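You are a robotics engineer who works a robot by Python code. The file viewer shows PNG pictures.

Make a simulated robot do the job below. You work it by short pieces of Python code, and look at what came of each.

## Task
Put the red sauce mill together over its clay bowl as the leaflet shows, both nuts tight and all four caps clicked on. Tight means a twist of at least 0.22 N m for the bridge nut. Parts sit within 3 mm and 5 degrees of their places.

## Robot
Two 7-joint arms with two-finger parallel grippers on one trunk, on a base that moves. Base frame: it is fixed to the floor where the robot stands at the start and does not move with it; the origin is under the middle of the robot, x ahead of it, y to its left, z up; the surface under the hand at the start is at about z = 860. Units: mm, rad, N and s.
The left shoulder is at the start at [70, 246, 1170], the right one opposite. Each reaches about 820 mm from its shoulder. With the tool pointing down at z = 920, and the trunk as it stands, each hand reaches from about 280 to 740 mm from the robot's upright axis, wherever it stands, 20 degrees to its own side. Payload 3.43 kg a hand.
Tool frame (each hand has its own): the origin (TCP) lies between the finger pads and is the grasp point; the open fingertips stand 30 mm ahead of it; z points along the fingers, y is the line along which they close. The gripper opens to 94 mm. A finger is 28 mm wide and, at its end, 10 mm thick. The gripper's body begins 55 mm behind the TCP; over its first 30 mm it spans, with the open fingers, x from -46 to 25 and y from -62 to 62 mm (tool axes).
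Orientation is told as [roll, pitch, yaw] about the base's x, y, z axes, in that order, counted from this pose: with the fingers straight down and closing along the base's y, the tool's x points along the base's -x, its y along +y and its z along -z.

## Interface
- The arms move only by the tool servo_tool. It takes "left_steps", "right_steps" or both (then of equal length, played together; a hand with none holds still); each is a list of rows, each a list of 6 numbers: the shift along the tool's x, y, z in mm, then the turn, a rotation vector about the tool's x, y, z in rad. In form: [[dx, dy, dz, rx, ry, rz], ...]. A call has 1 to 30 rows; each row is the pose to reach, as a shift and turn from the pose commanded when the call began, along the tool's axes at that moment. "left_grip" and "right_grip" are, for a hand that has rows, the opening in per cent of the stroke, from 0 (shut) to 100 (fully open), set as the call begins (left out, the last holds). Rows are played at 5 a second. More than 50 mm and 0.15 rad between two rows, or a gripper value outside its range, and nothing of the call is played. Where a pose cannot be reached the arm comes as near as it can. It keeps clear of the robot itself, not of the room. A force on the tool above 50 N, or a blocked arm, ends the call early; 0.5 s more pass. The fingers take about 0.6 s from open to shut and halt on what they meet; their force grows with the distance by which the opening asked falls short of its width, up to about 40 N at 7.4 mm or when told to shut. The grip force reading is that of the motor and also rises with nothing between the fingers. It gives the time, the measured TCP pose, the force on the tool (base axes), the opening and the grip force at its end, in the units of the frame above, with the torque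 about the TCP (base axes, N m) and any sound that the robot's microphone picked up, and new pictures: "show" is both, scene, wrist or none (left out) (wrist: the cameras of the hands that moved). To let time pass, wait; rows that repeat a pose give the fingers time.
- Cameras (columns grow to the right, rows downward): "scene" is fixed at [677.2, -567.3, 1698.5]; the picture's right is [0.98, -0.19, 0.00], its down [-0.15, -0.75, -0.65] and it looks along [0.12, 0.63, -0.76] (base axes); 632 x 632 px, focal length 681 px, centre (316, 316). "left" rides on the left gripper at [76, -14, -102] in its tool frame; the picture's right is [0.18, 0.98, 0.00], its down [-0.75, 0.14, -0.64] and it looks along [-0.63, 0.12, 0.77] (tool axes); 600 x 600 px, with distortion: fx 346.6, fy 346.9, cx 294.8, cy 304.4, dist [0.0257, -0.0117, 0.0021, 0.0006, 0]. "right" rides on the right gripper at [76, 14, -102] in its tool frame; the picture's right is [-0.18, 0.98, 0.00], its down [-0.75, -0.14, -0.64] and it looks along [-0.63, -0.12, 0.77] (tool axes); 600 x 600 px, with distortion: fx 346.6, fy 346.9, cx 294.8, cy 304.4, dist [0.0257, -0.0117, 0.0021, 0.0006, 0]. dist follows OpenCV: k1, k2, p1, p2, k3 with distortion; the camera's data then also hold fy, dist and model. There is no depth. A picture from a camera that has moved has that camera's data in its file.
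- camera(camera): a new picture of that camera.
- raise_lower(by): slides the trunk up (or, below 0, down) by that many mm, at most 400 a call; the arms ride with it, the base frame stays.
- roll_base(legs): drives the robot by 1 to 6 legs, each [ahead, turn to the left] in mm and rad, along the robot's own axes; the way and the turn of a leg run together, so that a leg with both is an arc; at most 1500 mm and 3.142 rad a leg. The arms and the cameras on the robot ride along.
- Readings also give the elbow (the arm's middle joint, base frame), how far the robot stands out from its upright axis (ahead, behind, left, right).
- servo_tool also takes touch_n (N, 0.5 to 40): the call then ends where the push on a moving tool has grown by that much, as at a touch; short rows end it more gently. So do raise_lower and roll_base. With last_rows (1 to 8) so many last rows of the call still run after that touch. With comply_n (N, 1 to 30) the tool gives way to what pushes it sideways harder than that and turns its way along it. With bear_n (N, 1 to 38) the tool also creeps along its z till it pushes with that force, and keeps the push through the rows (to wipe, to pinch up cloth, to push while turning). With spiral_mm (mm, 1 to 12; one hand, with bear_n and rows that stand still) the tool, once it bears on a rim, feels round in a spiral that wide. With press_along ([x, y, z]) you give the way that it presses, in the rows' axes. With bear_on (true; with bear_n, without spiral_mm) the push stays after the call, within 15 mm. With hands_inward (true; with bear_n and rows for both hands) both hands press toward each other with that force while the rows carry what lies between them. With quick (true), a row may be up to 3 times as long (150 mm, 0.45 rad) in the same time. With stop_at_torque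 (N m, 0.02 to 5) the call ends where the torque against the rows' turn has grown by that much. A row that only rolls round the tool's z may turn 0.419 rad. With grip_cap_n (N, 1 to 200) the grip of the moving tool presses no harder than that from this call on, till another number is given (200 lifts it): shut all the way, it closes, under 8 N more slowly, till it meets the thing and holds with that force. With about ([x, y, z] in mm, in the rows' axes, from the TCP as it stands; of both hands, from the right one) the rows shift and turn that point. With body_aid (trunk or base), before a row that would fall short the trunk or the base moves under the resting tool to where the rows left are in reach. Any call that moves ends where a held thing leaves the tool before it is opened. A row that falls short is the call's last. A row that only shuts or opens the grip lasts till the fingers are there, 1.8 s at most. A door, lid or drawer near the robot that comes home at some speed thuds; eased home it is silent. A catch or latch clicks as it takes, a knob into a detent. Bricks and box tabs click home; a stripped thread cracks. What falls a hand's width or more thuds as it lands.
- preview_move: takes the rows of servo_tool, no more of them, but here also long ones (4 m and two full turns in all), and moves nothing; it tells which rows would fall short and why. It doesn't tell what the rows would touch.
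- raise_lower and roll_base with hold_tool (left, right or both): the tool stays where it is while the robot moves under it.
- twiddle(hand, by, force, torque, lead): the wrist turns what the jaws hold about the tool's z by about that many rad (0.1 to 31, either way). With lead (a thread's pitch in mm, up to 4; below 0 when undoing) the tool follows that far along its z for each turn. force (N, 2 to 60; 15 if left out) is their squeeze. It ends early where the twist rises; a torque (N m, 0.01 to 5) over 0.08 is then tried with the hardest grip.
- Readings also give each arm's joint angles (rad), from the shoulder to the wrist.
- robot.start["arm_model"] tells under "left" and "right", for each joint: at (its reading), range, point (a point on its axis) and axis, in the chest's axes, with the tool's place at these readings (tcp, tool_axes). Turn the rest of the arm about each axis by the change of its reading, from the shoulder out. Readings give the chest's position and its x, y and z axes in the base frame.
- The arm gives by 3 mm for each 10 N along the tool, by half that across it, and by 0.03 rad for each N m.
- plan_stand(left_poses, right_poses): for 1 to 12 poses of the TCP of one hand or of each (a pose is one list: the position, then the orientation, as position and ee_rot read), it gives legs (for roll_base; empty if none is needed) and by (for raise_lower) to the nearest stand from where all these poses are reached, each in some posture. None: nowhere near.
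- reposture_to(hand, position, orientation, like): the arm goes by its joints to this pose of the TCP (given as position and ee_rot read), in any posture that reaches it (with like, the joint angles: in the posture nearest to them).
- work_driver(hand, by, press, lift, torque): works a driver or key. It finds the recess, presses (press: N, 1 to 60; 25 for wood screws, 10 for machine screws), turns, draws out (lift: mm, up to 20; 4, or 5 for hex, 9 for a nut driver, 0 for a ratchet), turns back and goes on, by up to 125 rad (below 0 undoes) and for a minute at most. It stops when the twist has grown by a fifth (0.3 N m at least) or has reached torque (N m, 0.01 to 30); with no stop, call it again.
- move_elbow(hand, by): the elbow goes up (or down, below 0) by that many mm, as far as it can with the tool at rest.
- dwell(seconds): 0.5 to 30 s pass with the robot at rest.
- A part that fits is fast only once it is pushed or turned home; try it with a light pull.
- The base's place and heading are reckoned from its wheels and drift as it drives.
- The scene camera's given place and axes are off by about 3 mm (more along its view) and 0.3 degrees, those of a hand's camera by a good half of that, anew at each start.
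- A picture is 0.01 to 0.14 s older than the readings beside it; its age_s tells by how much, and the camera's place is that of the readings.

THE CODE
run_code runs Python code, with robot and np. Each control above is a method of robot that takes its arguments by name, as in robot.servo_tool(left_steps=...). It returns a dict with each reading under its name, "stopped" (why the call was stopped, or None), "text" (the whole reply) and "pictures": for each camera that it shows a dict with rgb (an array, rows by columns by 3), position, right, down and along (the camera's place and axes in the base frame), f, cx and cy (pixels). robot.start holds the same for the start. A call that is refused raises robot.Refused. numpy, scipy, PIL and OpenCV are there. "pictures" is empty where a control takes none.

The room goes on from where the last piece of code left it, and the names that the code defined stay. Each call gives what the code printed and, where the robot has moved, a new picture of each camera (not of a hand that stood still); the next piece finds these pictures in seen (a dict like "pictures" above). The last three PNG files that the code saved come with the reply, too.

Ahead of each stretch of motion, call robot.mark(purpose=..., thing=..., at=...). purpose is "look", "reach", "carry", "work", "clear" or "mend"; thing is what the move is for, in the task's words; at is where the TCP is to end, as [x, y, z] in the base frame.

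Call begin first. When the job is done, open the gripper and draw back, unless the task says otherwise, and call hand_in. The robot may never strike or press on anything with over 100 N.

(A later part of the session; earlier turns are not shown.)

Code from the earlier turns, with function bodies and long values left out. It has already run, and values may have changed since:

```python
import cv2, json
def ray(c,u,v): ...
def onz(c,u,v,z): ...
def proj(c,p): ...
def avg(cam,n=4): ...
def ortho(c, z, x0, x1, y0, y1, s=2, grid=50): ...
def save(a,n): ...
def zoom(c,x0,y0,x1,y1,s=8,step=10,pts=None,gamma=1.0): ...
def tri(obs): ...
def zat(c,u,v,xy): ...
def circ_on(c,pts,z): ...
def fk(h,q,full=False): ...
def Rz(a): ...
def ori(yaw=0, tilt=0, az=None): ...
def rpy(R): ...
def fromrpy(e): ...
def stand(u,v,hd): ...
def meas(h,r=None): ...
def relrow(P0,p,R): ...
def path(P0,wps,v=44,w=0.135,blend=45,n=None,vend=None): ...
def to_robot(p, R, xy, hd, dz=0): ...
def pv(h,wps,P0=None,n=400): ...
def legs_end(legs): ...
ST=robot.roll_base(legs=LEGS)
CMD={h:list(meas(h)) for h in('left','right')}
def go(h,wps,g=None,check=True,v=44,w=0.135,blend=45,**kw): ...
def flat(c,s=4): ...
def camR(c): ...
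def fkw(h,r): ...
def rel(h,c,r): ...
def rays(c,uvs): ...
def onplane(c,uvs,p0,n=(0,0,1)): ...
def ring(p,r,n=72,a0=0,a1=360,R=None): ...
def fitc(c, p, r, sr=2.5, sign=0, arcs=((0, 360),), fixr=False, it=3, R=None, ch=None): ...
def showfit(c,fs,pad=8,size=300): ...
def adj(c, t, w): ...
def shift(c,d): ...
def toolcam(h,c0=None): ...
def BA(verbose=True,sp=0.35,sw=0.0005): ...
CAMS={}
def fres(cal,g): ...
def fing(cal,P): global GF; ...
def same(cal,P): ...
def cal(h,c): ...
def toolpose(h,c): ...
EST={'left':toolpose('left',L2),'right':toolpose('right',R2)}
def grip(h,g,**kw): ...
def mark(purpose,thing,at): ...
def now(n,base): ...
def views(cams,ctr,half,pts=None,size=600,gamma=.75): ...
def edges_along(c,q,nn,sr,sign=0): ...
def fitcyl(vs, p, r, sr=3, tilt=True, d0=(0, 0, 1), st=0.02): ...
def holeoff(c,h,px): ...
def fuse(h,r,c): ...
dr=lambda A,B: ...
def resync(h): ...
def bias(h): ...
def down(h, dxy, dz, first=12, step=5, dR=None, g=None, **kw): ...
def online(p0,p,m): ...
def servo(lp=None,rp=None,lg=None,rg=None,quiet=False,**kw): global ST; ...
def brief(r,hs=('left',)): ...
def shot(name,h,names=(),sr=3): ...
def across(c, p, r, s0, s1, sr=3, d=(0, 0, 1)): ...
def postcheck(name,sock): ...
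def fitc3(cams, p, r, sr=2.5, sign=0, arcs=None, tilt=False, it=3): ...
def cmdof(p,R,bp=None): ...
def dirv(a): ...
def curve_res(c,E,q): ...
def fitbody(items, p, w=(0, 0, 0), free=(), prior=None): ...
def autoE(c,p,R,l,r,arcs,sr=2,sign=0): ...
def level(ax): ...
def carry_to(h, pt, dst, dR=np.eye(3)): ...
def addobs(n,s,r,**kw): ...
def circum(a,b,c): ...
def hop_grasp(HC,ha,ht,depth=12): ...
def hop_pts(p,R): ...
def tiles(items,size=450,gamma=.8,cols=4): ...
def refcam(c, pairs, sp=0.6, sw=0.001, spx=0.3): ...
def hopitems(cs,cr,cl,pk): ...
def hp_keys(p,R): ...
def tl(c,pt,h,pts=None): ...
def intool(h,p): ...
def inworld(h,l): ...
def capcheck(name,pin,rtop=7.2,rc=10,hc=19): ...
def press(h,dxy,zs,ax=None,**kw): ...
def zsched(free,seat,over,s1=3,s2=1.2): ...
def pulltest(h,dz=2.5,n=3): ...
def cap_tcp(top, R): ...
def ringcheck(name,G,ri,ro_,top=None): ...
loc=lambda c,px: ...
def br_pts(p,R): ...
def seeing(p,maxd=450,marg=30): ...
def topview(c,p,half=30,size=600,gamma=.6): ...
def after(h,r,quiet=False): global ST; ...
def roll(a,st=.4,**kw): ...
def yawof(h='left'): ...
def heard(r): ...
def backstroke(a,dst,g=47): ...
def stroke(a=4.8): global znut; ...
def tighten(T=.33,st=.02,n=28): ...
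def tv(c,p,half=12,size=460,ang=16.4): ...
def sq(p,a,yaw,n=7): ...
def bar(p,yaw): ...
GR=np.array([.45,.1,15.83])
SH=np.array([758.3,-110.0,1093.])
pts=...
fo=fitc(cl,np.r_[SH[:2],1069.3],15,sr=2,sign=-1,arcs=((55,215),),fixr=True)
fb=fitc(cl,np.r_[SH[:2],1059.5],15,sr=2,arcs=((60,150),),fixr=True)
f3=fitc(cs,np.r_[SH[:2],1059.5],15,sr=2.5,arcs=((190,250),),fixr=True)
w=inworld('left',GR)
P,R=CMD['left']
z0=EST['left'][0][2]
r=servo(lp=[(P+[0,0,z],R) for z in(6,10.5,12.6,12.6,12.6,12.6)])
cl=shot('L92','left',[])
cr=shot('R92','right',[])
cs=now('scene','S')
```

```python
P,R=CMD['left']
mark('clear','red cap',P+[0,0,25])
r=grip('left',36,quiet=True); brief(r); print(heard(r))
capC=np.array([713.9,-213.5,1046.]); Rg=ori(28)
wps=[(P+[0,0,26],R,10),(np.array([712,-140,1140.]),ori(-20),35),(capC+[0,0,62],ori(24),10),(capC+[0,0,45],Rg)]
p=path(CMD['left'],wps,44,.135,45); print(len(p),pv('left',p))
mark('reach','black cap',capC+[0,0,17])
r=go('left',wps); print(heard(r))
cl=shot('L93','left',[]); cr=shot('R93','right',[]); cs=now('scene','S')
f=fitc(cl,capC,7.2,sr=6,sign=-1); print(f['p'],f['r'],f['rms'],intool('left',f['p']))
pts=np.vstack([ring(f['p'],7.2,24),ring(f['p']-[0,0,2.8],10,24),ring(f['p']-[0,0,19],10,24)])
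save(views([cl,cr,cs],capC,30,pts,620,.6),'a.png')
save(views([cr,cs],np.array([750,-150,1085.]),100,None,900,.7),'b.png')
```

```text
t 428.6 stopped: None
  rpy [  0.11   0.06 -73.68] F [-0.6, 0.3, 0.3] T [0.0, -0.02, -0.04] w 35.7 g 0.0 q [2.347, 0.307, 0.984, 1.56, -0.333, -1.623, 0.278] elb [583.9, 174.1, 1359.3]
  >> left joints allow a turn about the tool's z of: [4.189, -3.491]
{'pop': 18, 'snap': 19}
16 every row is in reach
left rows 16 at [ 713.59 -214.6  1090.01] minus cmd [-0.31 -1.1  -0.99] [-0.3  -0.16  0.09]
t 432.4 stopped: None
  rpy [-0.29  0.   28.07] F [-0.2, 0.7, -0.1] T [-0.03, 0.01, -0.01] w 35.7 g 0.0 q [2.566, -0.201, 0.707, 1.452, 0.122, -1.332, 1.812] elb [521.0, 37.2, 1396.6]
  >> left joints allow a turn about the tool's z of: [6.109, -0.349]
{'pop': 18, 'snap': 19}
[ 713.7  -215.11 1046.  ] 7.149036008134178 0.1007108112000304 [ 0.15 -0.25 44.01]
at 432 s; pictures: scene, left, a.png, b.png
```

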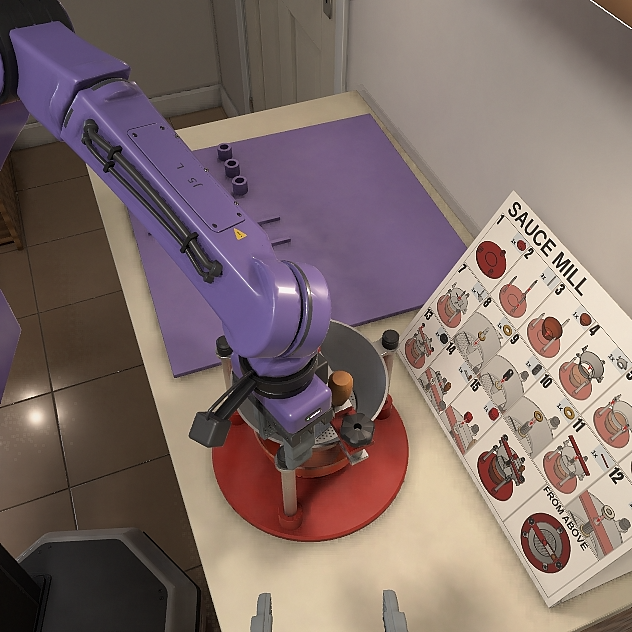

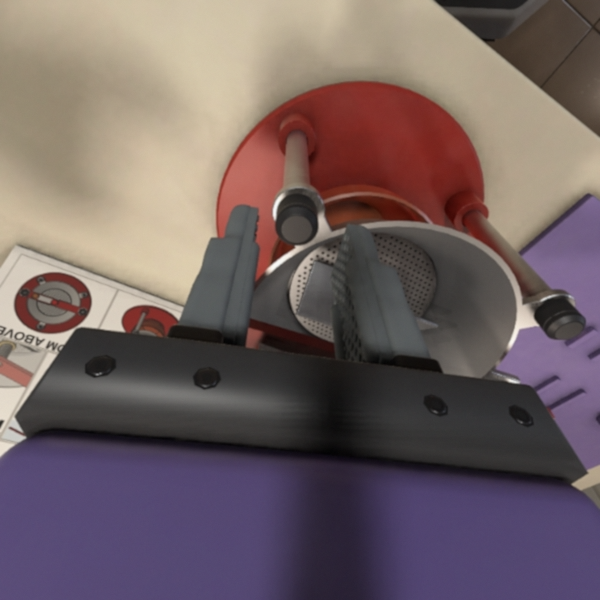

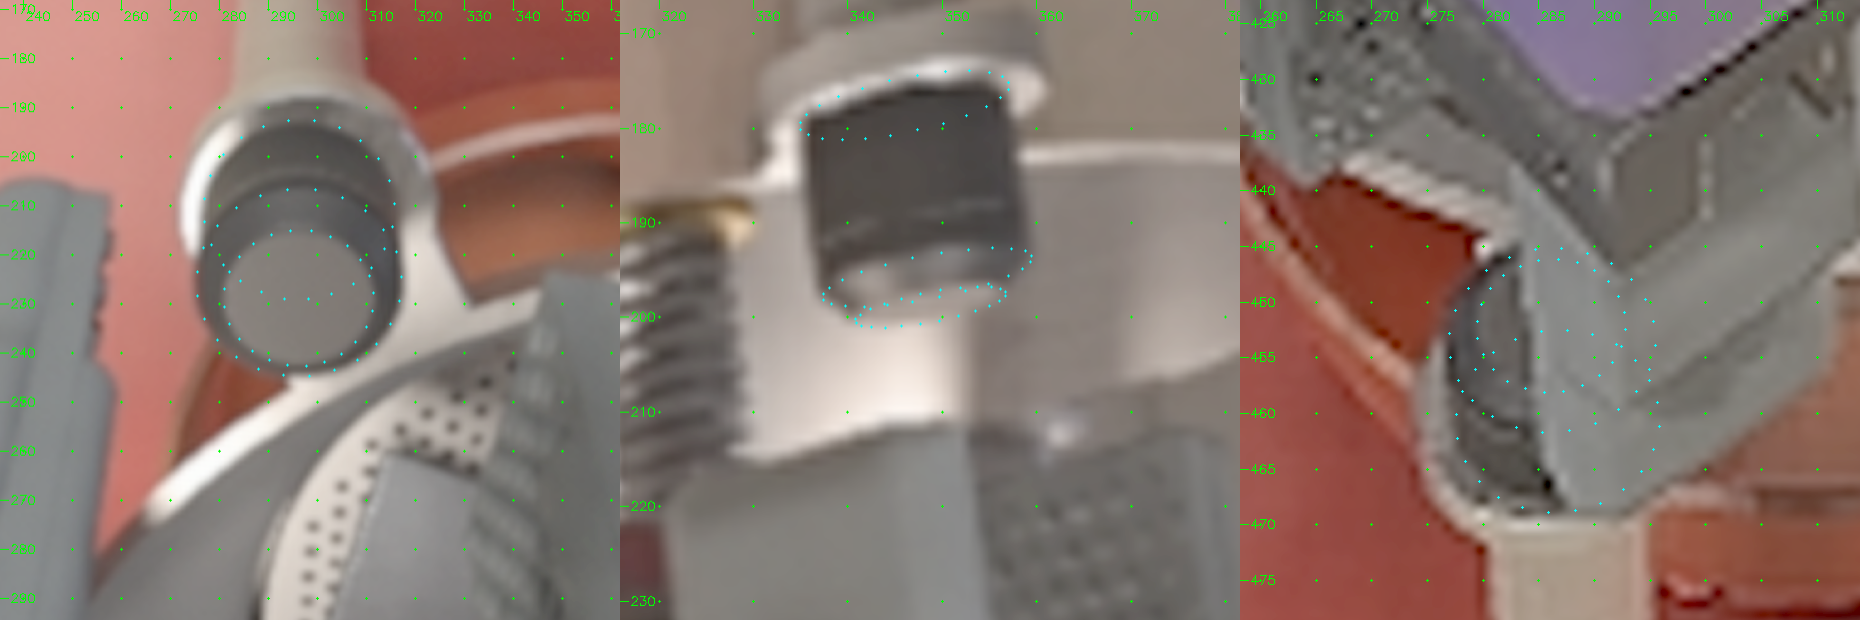

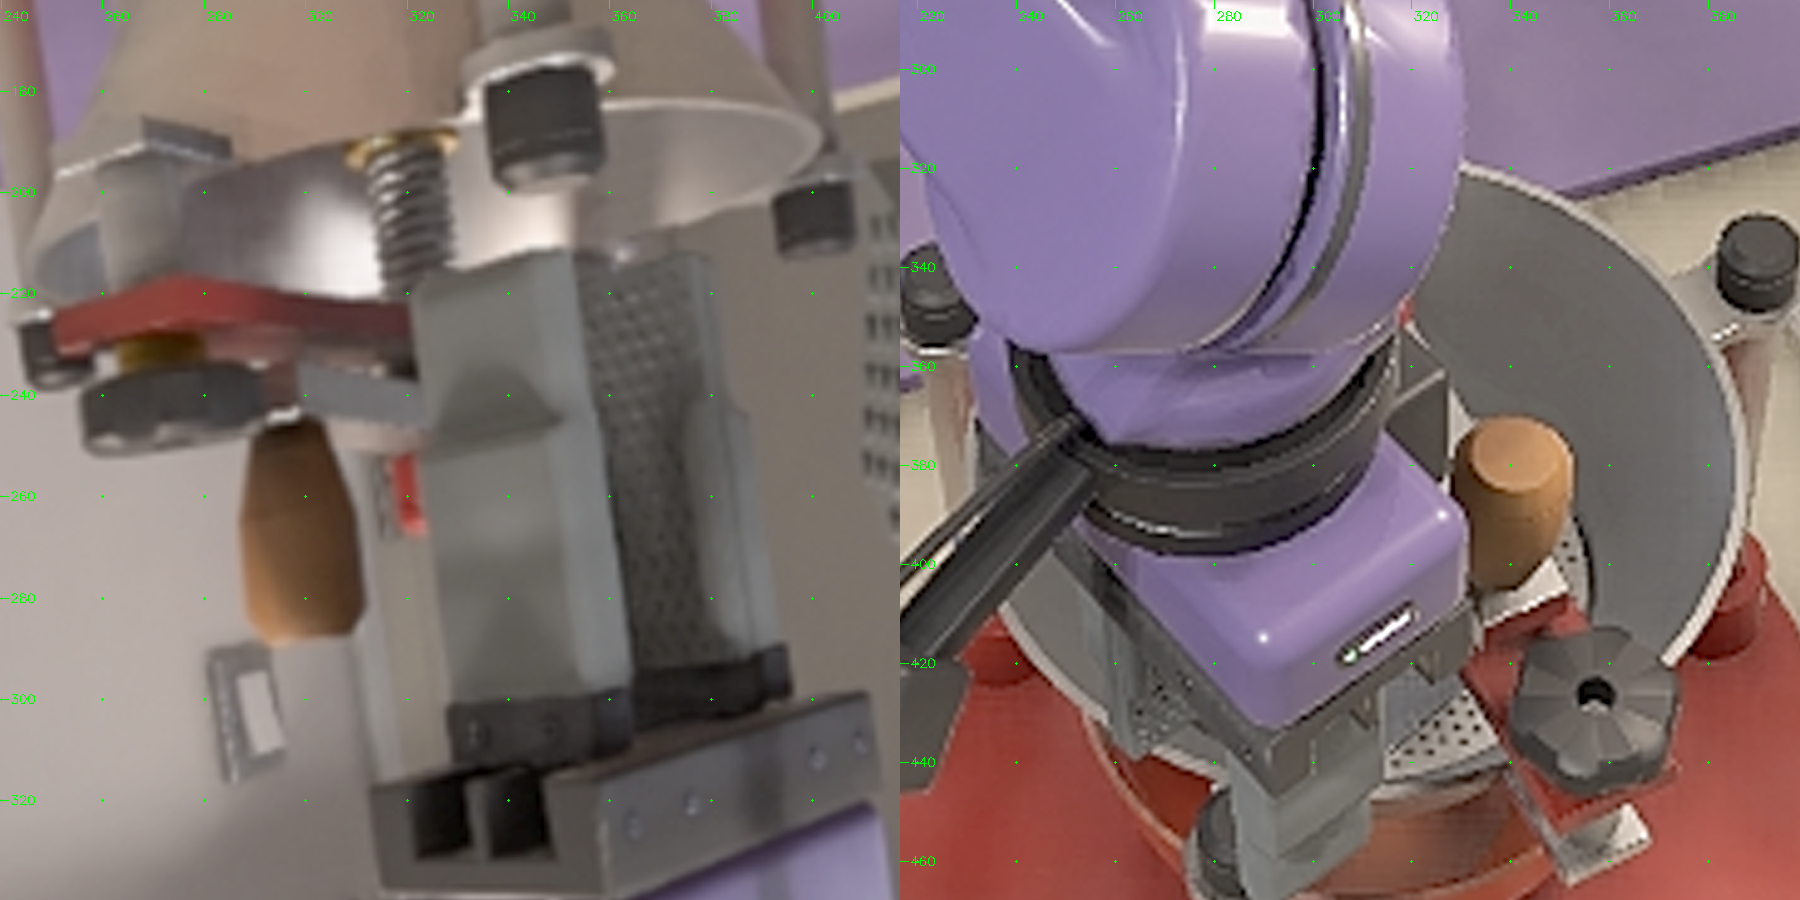

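```python
def checkcap(p,name):
    dR=level(-EST['left'][1][:,2])
    r=down('left',p[:2]-EST['left'][0][:2],EST['left'][0][2]-1063.3,first=10,step=6,dR=dR,touch_n=6,quiet=True); print(r['stopped'],EST['left'][0],heard(r))
    assert r['stopped'] is None
    r=grip('left',0,quiet=True); print('grip',r['left_width'],r['left_ft_force'],heard(r))
    mark('work','black cap',EST['left'][0]); P,R=CMD['left']; z0=EST['left'][0][2]
    r=servo(lp=[(P-[0,0,z],R) for z in(3,6,7,7)],quiet=True); print('press',EST['left'][0][2]-z0,r['left_ft_force'],heard(r))
    ca=shot('R'+name+'a','right',[])
    r=servo(lp=[(P+[0,0,z],R) for z in(-2,1.5,2.8,2.8,2.8,2.8)],quiet=True); print('pull',EST['left'][0][2]-z0,r['left_ft_force'],[l for l in r['text'].split('\n') if 'left_mean' in l],heard(r))
    cb=shot('R'+name+'b','right',[]); return ca,cb
ca,cb=checkcap(f['p'],'94')
save(views([CAMS['R93'],ca,cb],capC-[0,0,18],30,None,620,.6),'a.png')
```

```text
None [ 713.06 -215.26 1063.82] {'pop': 18, 'snap': 19}
grip 19.8 [0.2, 0.7, -0.5] {'pop': 20, 'snap': 19}
press -0.22864671540423842 [-0.2, 0.6, 12.9] {'pop': 20, 'snap': 19}
pull 2.9514028841606432 [0.8, 0.7, -0.2] ['left_mean force: [-0.25, 0.72, -0.44]'] {'pop': 20, 'snap': 19}
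at 437 s; pictures: scene, left, a.png
```

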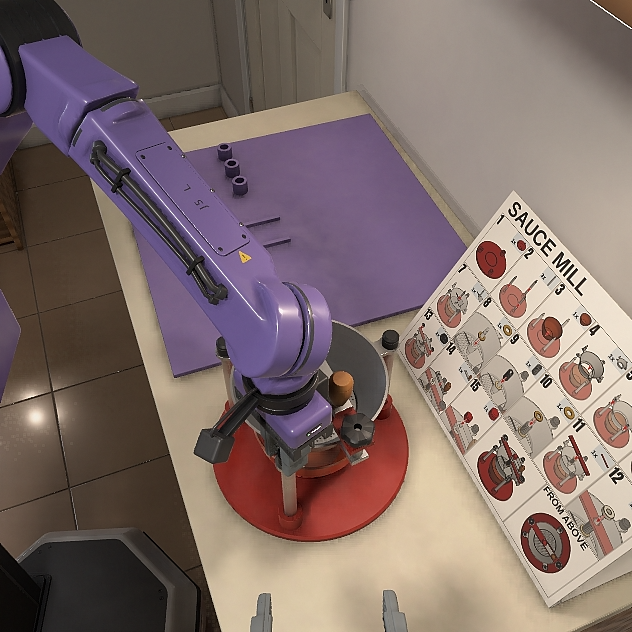

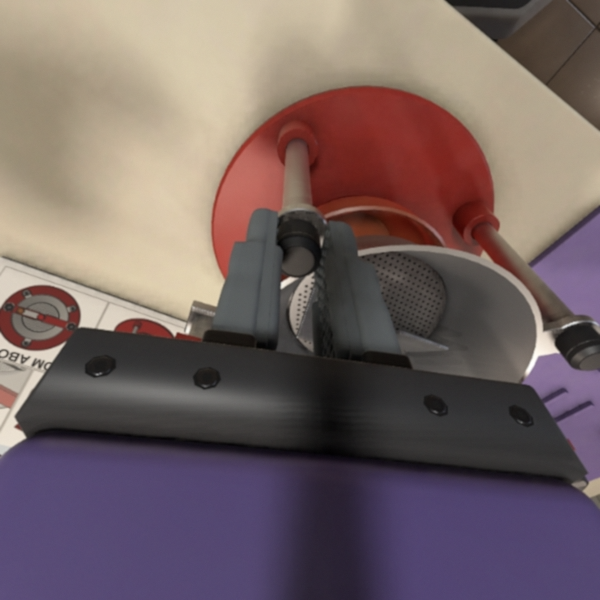

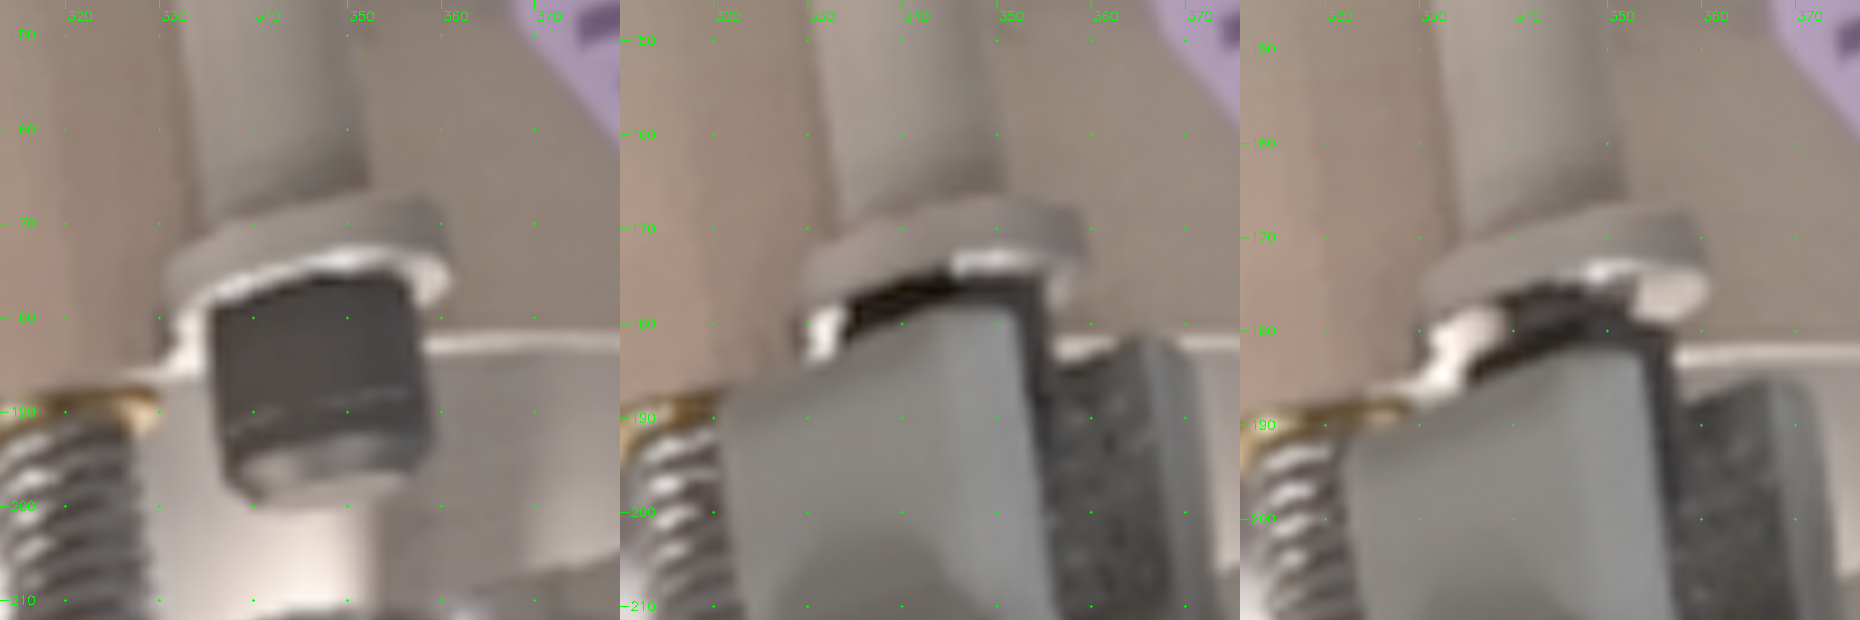

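```python
mark('mend','black cap',EST['left'][0]-[0,0,3])
P,R=CMD['left']; P0=P-[0,0,2.8]; zseat=EST['left'][0][2]-2.95
r=servo(lp=[(P0+[0,0,z],R) for z in(8,13,15)],quiet=True); print('up',EST['left'][0],EST['left'][0][2]-zseat,r['left_ft_force'],heard(r))
ca=shot('R95a','right',[])
r=servo(lp=[(P0+[0,0,z],R) for z in(12,9,6,3.5,1.5,0,-1.3,-2.6,-3.9,-5.2,-6.5,-7.8,-9,-10.2,-11.4)],touch_n=22); print('press',EST['left'][0][2]-zseat,heard(r))
cb=shot('R95b','right',[])
save(views([ca,cb],capC-[0,0,12],30,None,620,.6),'a.png')
```

```text
up [ 714.18 -215.6  1078.61] 14.891409102675652 [0.3, -0.7, -0.6] {'pop': 20, 'snap': 20}
left rows 15 at [ 714.13 -215.35 1064.58] minus cmd [ 0.12 -1.34  0.  ] [-0.19 -0.35  0.2 ]
t 441.4 stopped: stopped in row 15 (left hand): the force on the tool changed by as much as was asked; the commanded pose now lies on the row's line, as far along as the tool got
  rpy [-0.06 -0.17 28.13] F [-0.3, 0.8, 2.0] T [0.0, 0.02, 0.0] w 19.8 g 39.8 q [2.538, -0.236, 0.679, 1.468, 0.11, -1.264, 1.784] elb [524.0, 26.4, 1388.7]
  >> left joints allow a turn about the tool's z of: [6.109, -0.175] | heard: snap
press 0.8534584231756526 {'pop': 20, 'snap': 21}
at 441 s; pictures: scene, a.png
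```

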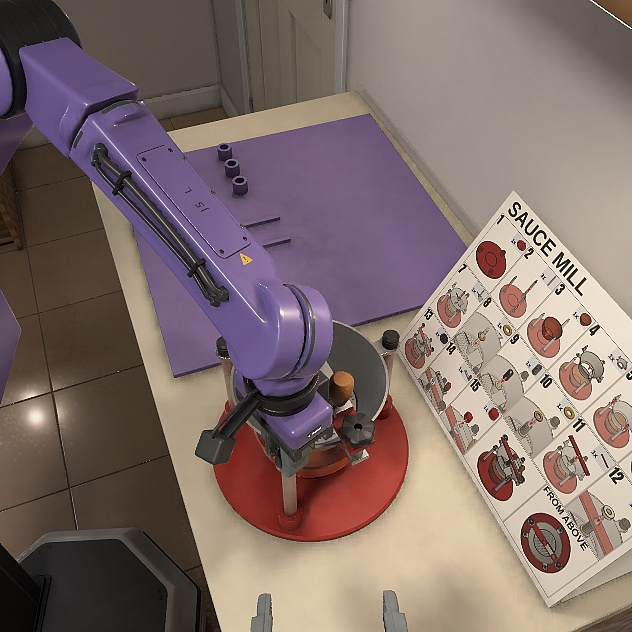

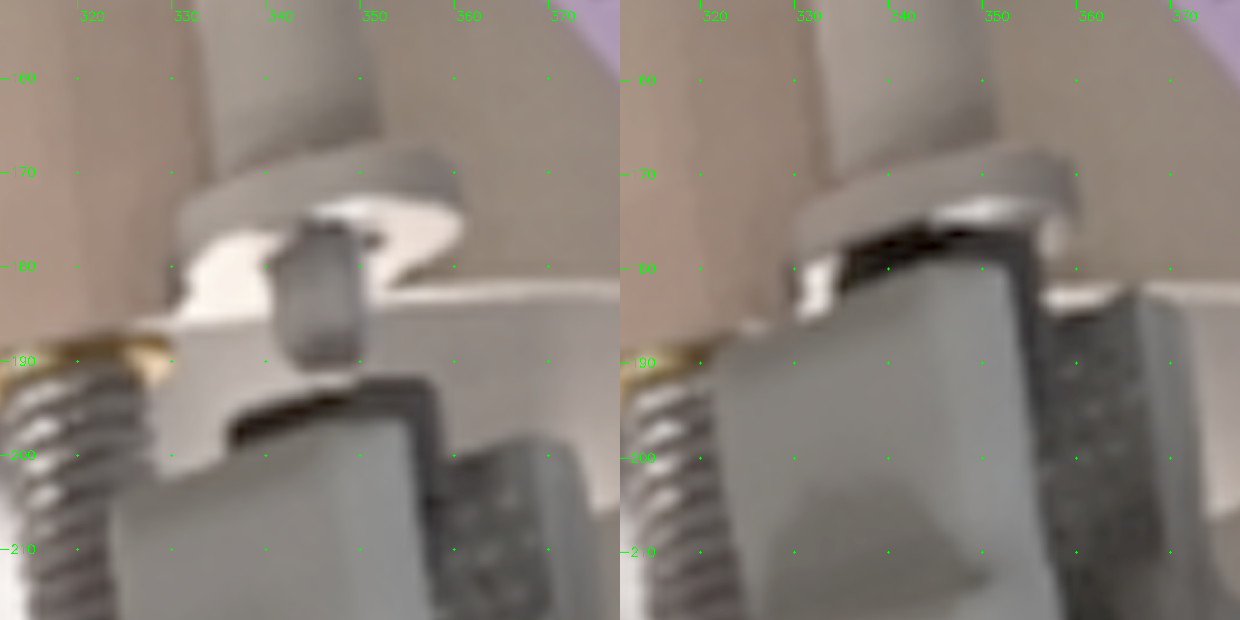

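```python
def pull(name,dz=3.2):
    P,R=CMD['left']; z0=EST['left'][0][2]
    r=servo(lp=[(P+[0,0,z],R) for z in(dz*.6,dz,dz,dz,dz)],quiet=True); print('pull rose',round(EST['left'][0][2]-z0,2),r['left_ft_force'],[l for l in r['text'].split('\n') if 'left_mean' in l or 'heard' in l],heard(r))
    return shot('R'+name,'right',[])
cc=pull('95c')
save(views([cb,cc],capC-[0,0,12],30,None,620,.6),'a.png')
```

```text
pull rose 0.43 [0.4, 0.0, -4.5] ['left_mean force: [-0.32, -0.01, -3.98]'] {'pop': 20, 'snap': 21}
at 443 s; pictures: scene, a.png
```

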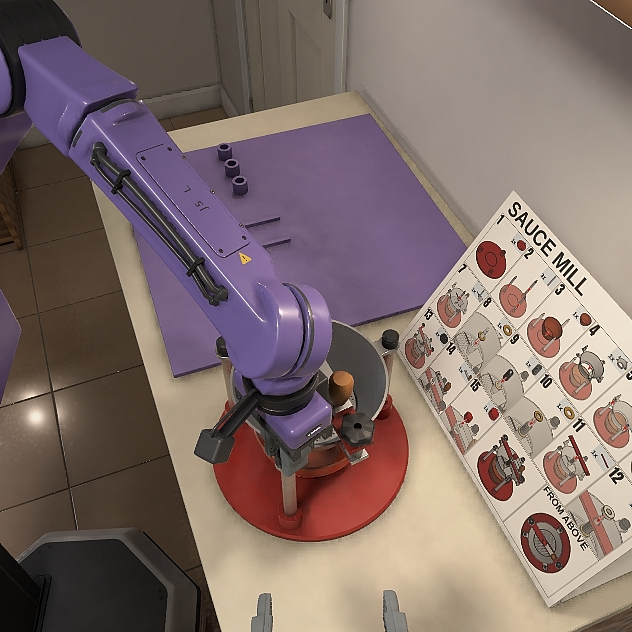

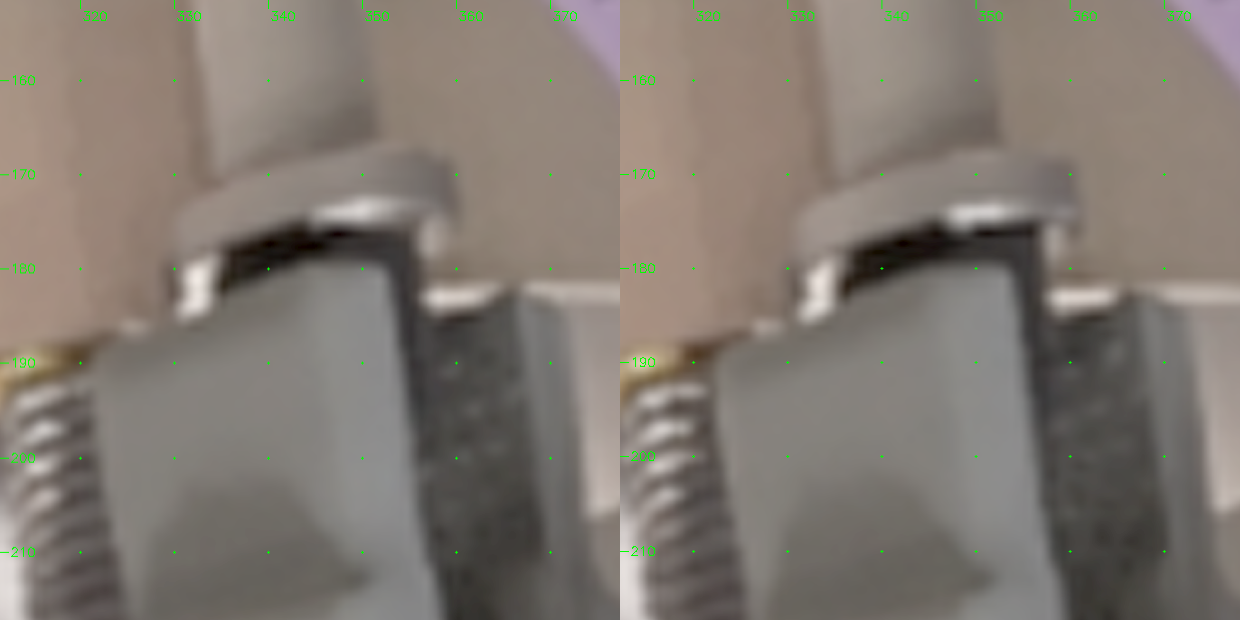

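```python
P,R=CMD['left']
mark('clear','black cap',P+[0,0,28])
r=grip('left',35,quiet=True); print(heard(r))
capA=np.array([665.4,-49.4,1046.]); Rg=ori(28)
mark('reach','black cap',capA+[0,0,17])
r=go('left',[(P+[0,0,34],R,12),(capA+[3,-8,54],Rg,10),(capA+[0,1,45],Rg)]); print(heard(r))
cl=shot('L96','left',[]); cr=shot('R96','right',[]); cs=now('scene','S')
f=fitc(cl,capA,7.2,sr=6,sign=-1); print(f['p'],f['r'],f['rms'],intool('left',f['p']))
pts=np.vstack([ring(f['p'],7.2,24),ring(f['p']-[0,0,2.8],10,24),ring(f['p']-[0,0,19],10,24)])
save(views([cl,cr,cs],capA,30,pts,620,.6),'a.png')
```

```text
{'pop': 20, 'snap': 21}
left rows 7 at [ 664.34  -49.15 1089.71] minus cmd [-1.06 -0.75 -1.29] [-0.25 -0.09  0.16]
t 445.9 stopped: None
  rpy [-0.23  0.   28.19] F [-0.4, -0.9, -0.6] T [0.0, 0.0, -0.03] w 34.9 g 0.0 q [2.836, 0.271, 0.602, 2.077, -0.143, -1.175, 1.752] elb [480.5, 181.2, 1435.0]
  >> left joints allow a turn about the tool's z of: [6.283, -1.396]
{'pop': 20, 'snap': 21}
[ 663.8   -49.91 1046.  ] 7.390852788242817 0.4414208014882551 [ 0.8  -0.21 43.72]
at 446 s; pictures: scene, left, a.png
```

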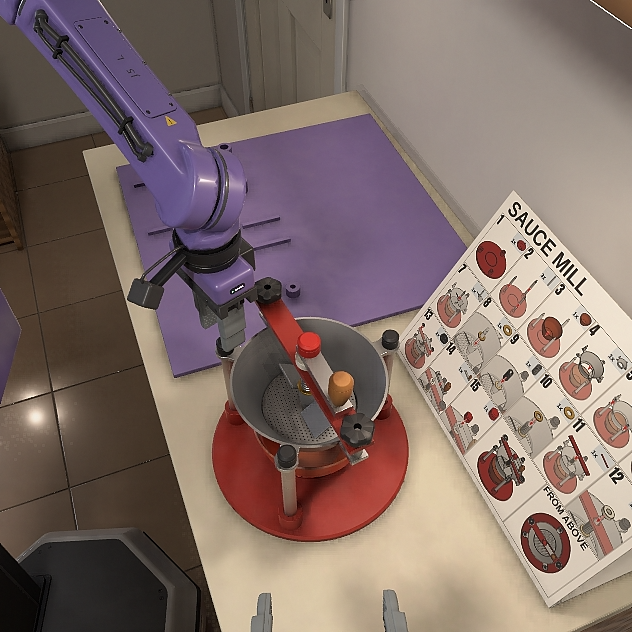

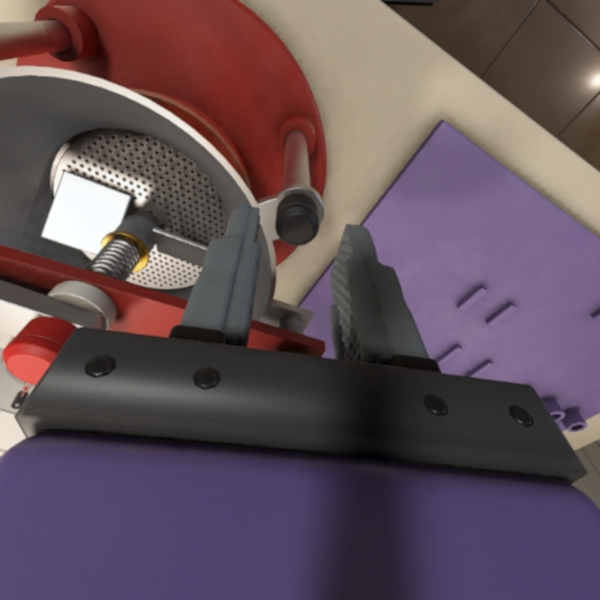

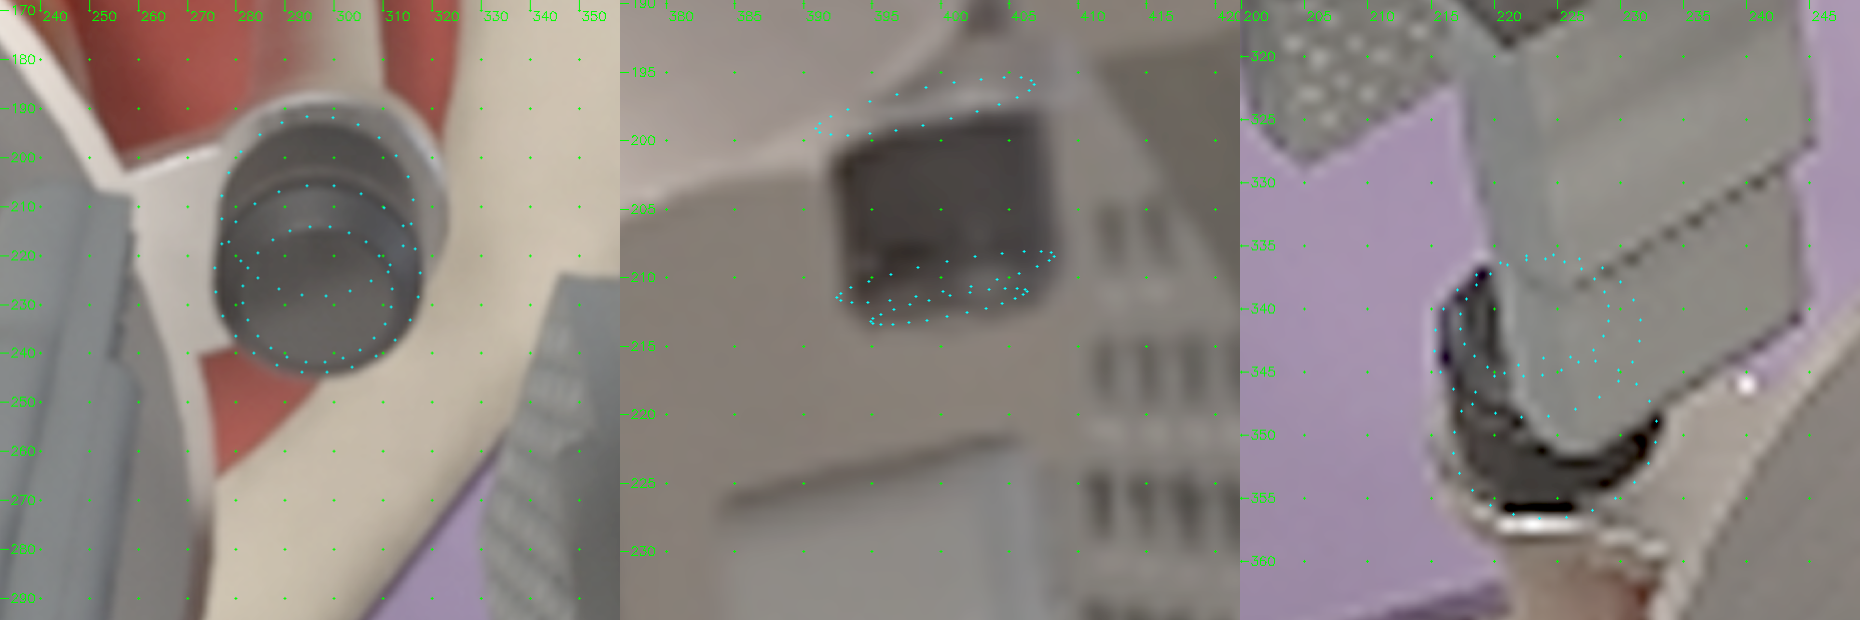

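```python
def recap(p,name):
    dR=level(-EST['left'][1][:,2])
    r=down('left',p[:2]-EST['left'][0][:2],EST['left'][0][2]-1063.3,first=10,step=6,dR=dR,touch_n=6,quiet=True); print(r['stopped'],EST['left'][0],heard(r))
    assert r['stopped'] is None
    r=grip('left',0,quiet=True); print('grip',r['left_width'],r['left_ft_force'],heard(r))
    mark('work','black cap',EST['left'][0]); P0,R=CMD['left']; P0=P0.copy(); zs=EST['left'][0][2]
    c1=pull(name+'a',2.8); rose=EST['left'][0][2]-zs
    if rose<1.6 and ST['left_ft_force'][2]<-2: print('HOLDS'); return c1,c1,c1
    mark('mend','black cap',EST['left'][0]-[0,0,3])
    r=servo(lp=[(P0+[0,0,z],R) for z in(8,13,15)],quiet=True); print('up',EST['left'][0],EST['left'][0][2]-zs,r['left_ft_force'],heard(r))
    c2=shot('R'+name+'b','right',[])
    r=servo(lp=[(P0+[0,0,z],R) for z in(12,9,6,3.5,1.5,0,-1.3,-2.6,-3.9,-5.2,-6.5,-7.8,-9,-10.2,-11.4,-12.6)],touch_n=22); print('press',EST['left'][0][2]-zs,heard(r))
    if r['stopped'] is None or EST['left'][0][2]-zs>3: print('LOOK'); return c1,c2,shot('R'+name+'c','right',[])
    c3=pull(name+'c'); return c1,c2,c3
cc=recap(np.array([664.1,-49.7,1046]),'97')
save(views(cc,capA-[0,0,12],30,None,620,.6),'a.png')
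```

```text
None [ 666.11  -49.35 1061.92] {'pop': 20, 'snap': 21}
grip 19.6 [0.0, -0.5, 0.0] {'pop': 20, 'snap': 21}
pull rose 2.33 [0.0, 0.1, 0.4] ['left_mean force: [-0.08, -0.1, 0.13]', 'heard: pop'] {'pop': 21, 'snap': 21}
up [ 665.07  -50.18 1076.05] 13.681958466797369 [0.1, -0.3, -0.1] {'pop': 21, 'snap': 21}
left rows 16 at [ 665.16  -50.73 1061.69] minus cmd [-0.   -1.79  0.  ] [-0.17 -0.3   0.16]
t 453.5 stopped: stopped in row 15 (left hand): the force on the tool changed by as much as was asked; the commanded pose now lies on the row's line, as far along as the tool got
  rpy [-0.06 -0.17 28.13] F [0.8, -0.1, 1.9] T [0.0, -0.03, -0.02] w 19.6 g 40.8 q [2.791, 0.239, 0.588, 2.101, -0.204, -1.084, 1.745] elb [491.9, 171.6, 1433.4]
  >> left joints allow a turn about the tool's z of: [6.283, -1.571] | heard: snap
press -0.6843421260227842 {'pop': 21, 'snap': 22}
pull rose 1.24 [1.2, 0.5, -5.3] ['left_mean force: [0.82, 0.08, -4.22]'] {'pop': 21, 'snap': 22}
at 455 s; pictures: scene, left, a.png
```

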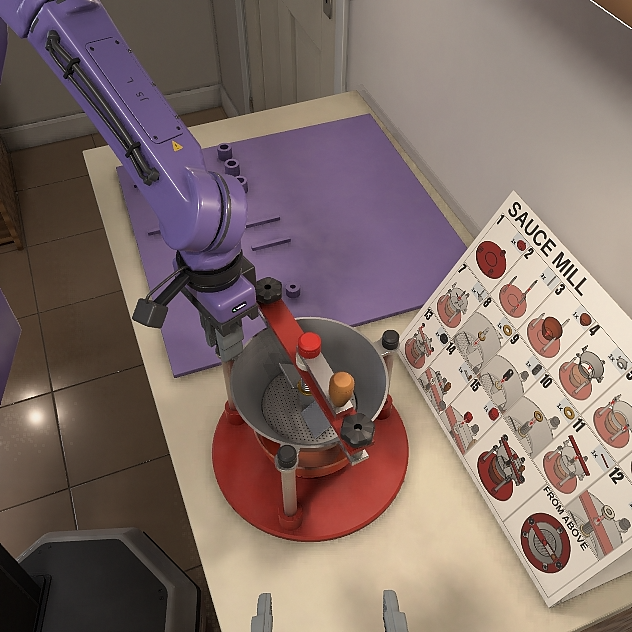

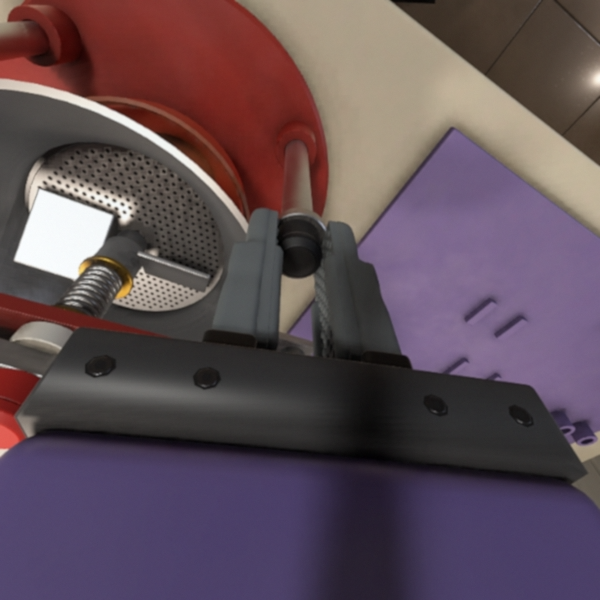

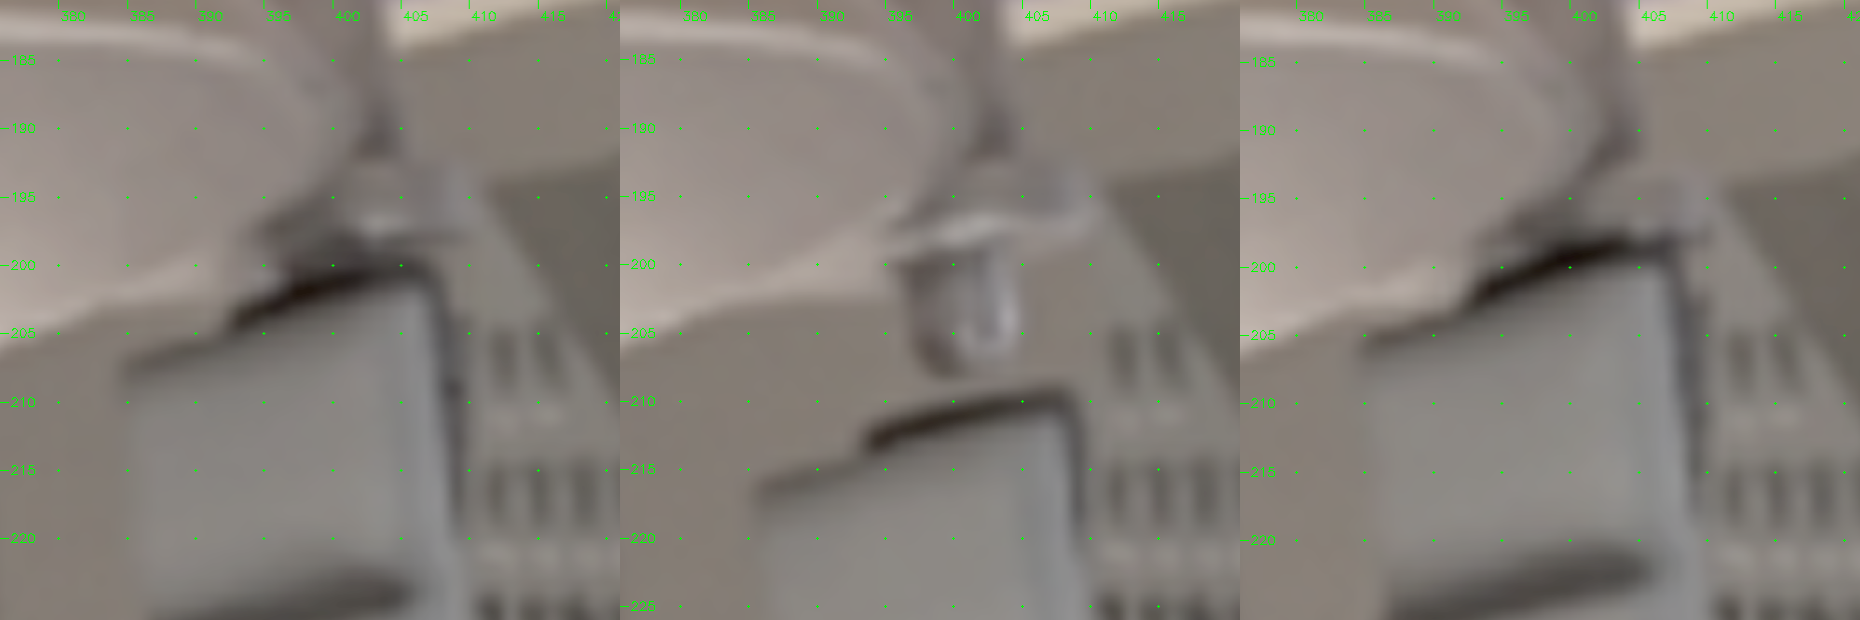

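```python
P,R=CMD['left']
mark('clear','black cap',P+[0,0,40])
r=grip('left',35,quiet=True); print(heard(r))
capB=np.array([866.0,-79.5,1046.]); Rg=ori(28)
wps=[(P+[0,0,78],R,35),(capB+[0,2,98],Rg,35),(capB+[0,1,45],Rg)]
mark('reach','black cap',capB+[0,0,17])
r=go('left',wps); print(heard(r))
cl=shot('L98','left',[]); cr=shot('R98','right',[]); cs=now('scene','S')
f=fitc(cl,capB,7.2,sr=6,sign=0); print(f['p'],f['r'],f['rms'],intool('left',f['p']))
pts=np.vstack([ring(f['p'],7.2,24),ring(f['p']-[0,0,2.8],10,24),ring(f['p']-[0,0,19],10,24)])
save(views([cl,cr,cs],capB,30,pts,620,.6),'a.png')
```

```text
{'pop': 21, 'snap': 22}
left rows 9 at [ 865.93  -79.83 1091.3 ] minus cmd [-0.07 -1.33  0.3 ] [-0.39 -0.1   0.1 ]
t 458.2 stopped: None
  rpy [-0.4   0.11 28.07] F [-0.5, -0.3, 0.3] T [0.02, 0.02, -0.02] w 34.3 g 0.0 q [2.283, 0.094, 0.621, 1.15, -0.075, -1.548, 1.616] elb [600.1, 115.1, 1341.4]
  >> left joints allow a turn about the tool's z of: [5.585, -1.745]
{'pop': 21, 'snap': 22}
[ 867.81  -80.28 1046.  ] 8.245874672685774 0.363430305934325 [-1.52 -0.98 45.31]
at 458 s; pictures: scene, left, a.png
```

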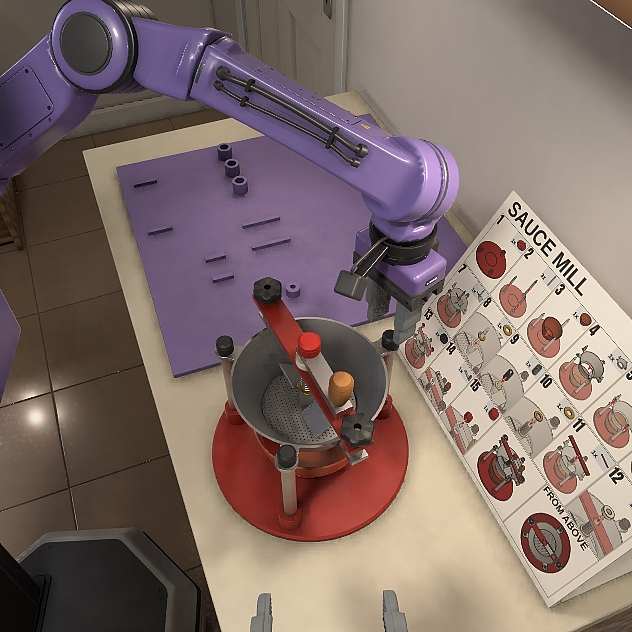

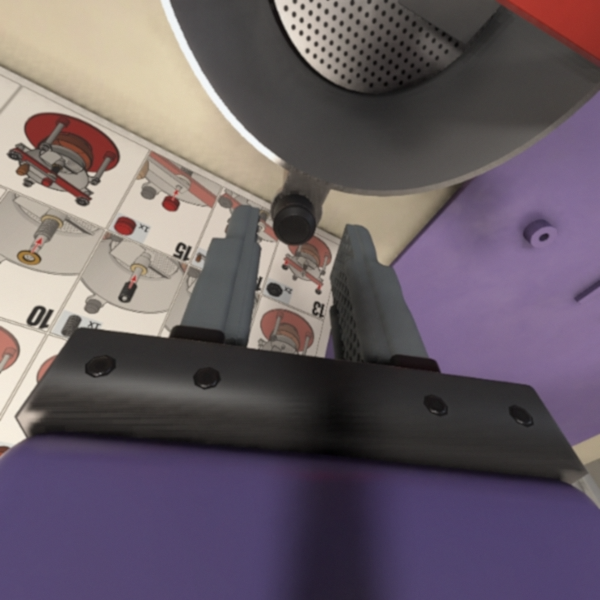

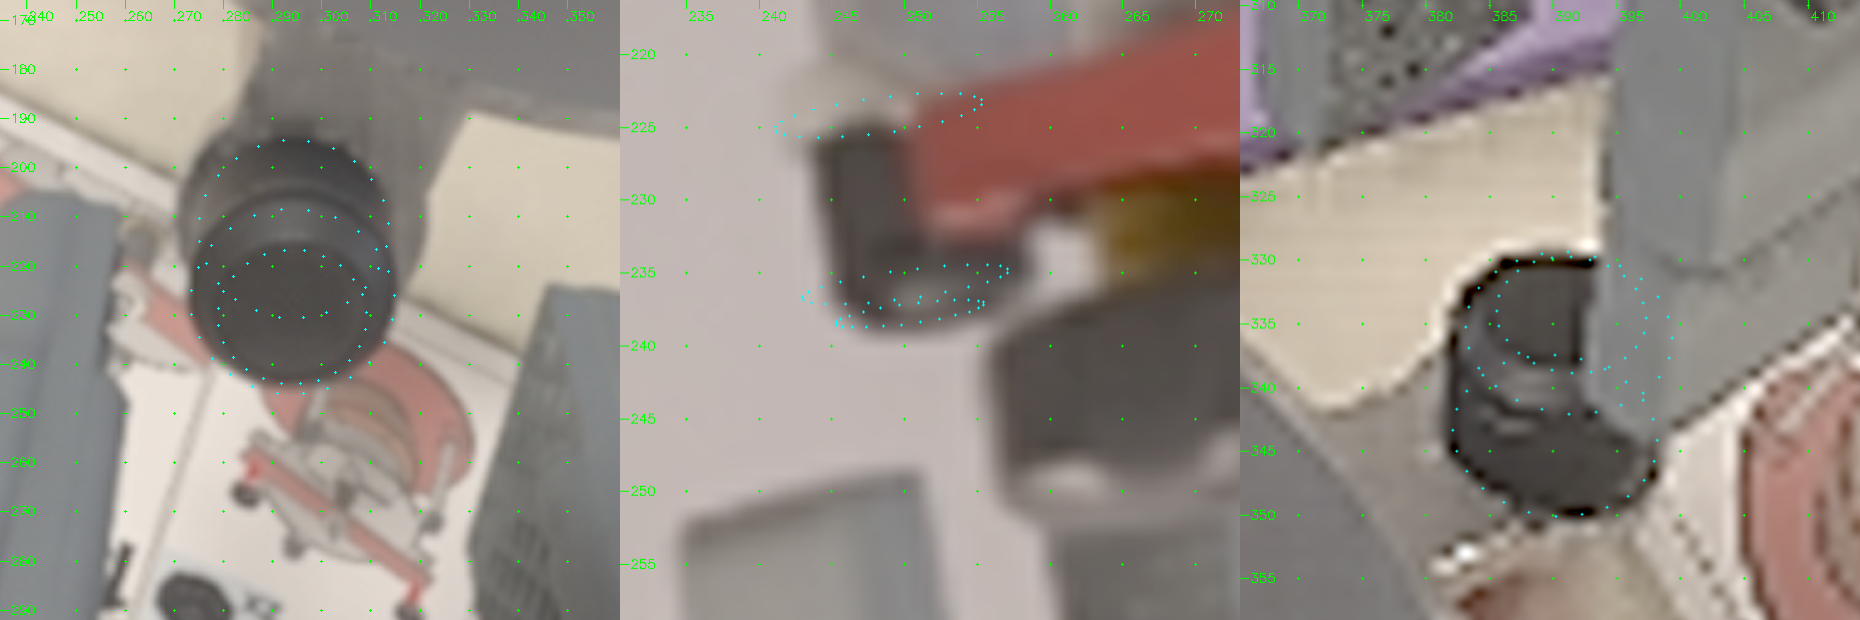

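```python
cc=recap(np.array([866.6,-80.5,1046]),'99')
save(views(cc,capB-[0,0,12],30,None,620,.6),'a.png')
```

```text
None [ 865.76  -80.02 1062.65] {'pop': 21, 'snap': 22}
grip 19.7 [1.0, -0.5, 0.1] {'pop': 21, 'snap': 22}
pull rose 4.61 [-0.8, 0.2, -0.2] ['left_mean force: [0.13, -0.03, -2.89]', 'heard: pop'] {'pop': 22, 'snap': 22}
up [ 866.01  -80.82 1078.09] 15.631293668790931 [0.6, 0.6, 0.4] {'pop': 22, 'snap': 22}
left rows 16 at [ 866.93  -80.58 1063.53] minus cmd [ 0.26 -1.4   0.  ] [-0.35 -0.26  0.04]
t 466.7 stopped: stopped in row 16 (left hand): the force on the tool changed by as much as was asked; the commanded pose now lies on the row's line, as far along as the tool got
  rpy [ 0.06 -0.17 28.07] F [0.5, -0.9, 1.1] T [-0.09, 0.03, 0.02] w 19.7 g 40.5 q [2.244, 0.089, 0.611, 1.168, -0.12, -1.482, 1.602] elb [606.8, 113.8, 1334.9]
  >> left joints allow a turn about the tool's z of: [5.585, -1.745] | heard: snap
press 1.0762396983006965 {'pop': 22, 'snap': 23}
pull rose 0.13 [-0.2, 0.6, -5.2] ['left_mean force: [-0.84, 0.01, -3.55]'] {'pop': 22, 'snap': 23}
at 468 s; pictures: scene, left, a.png
```

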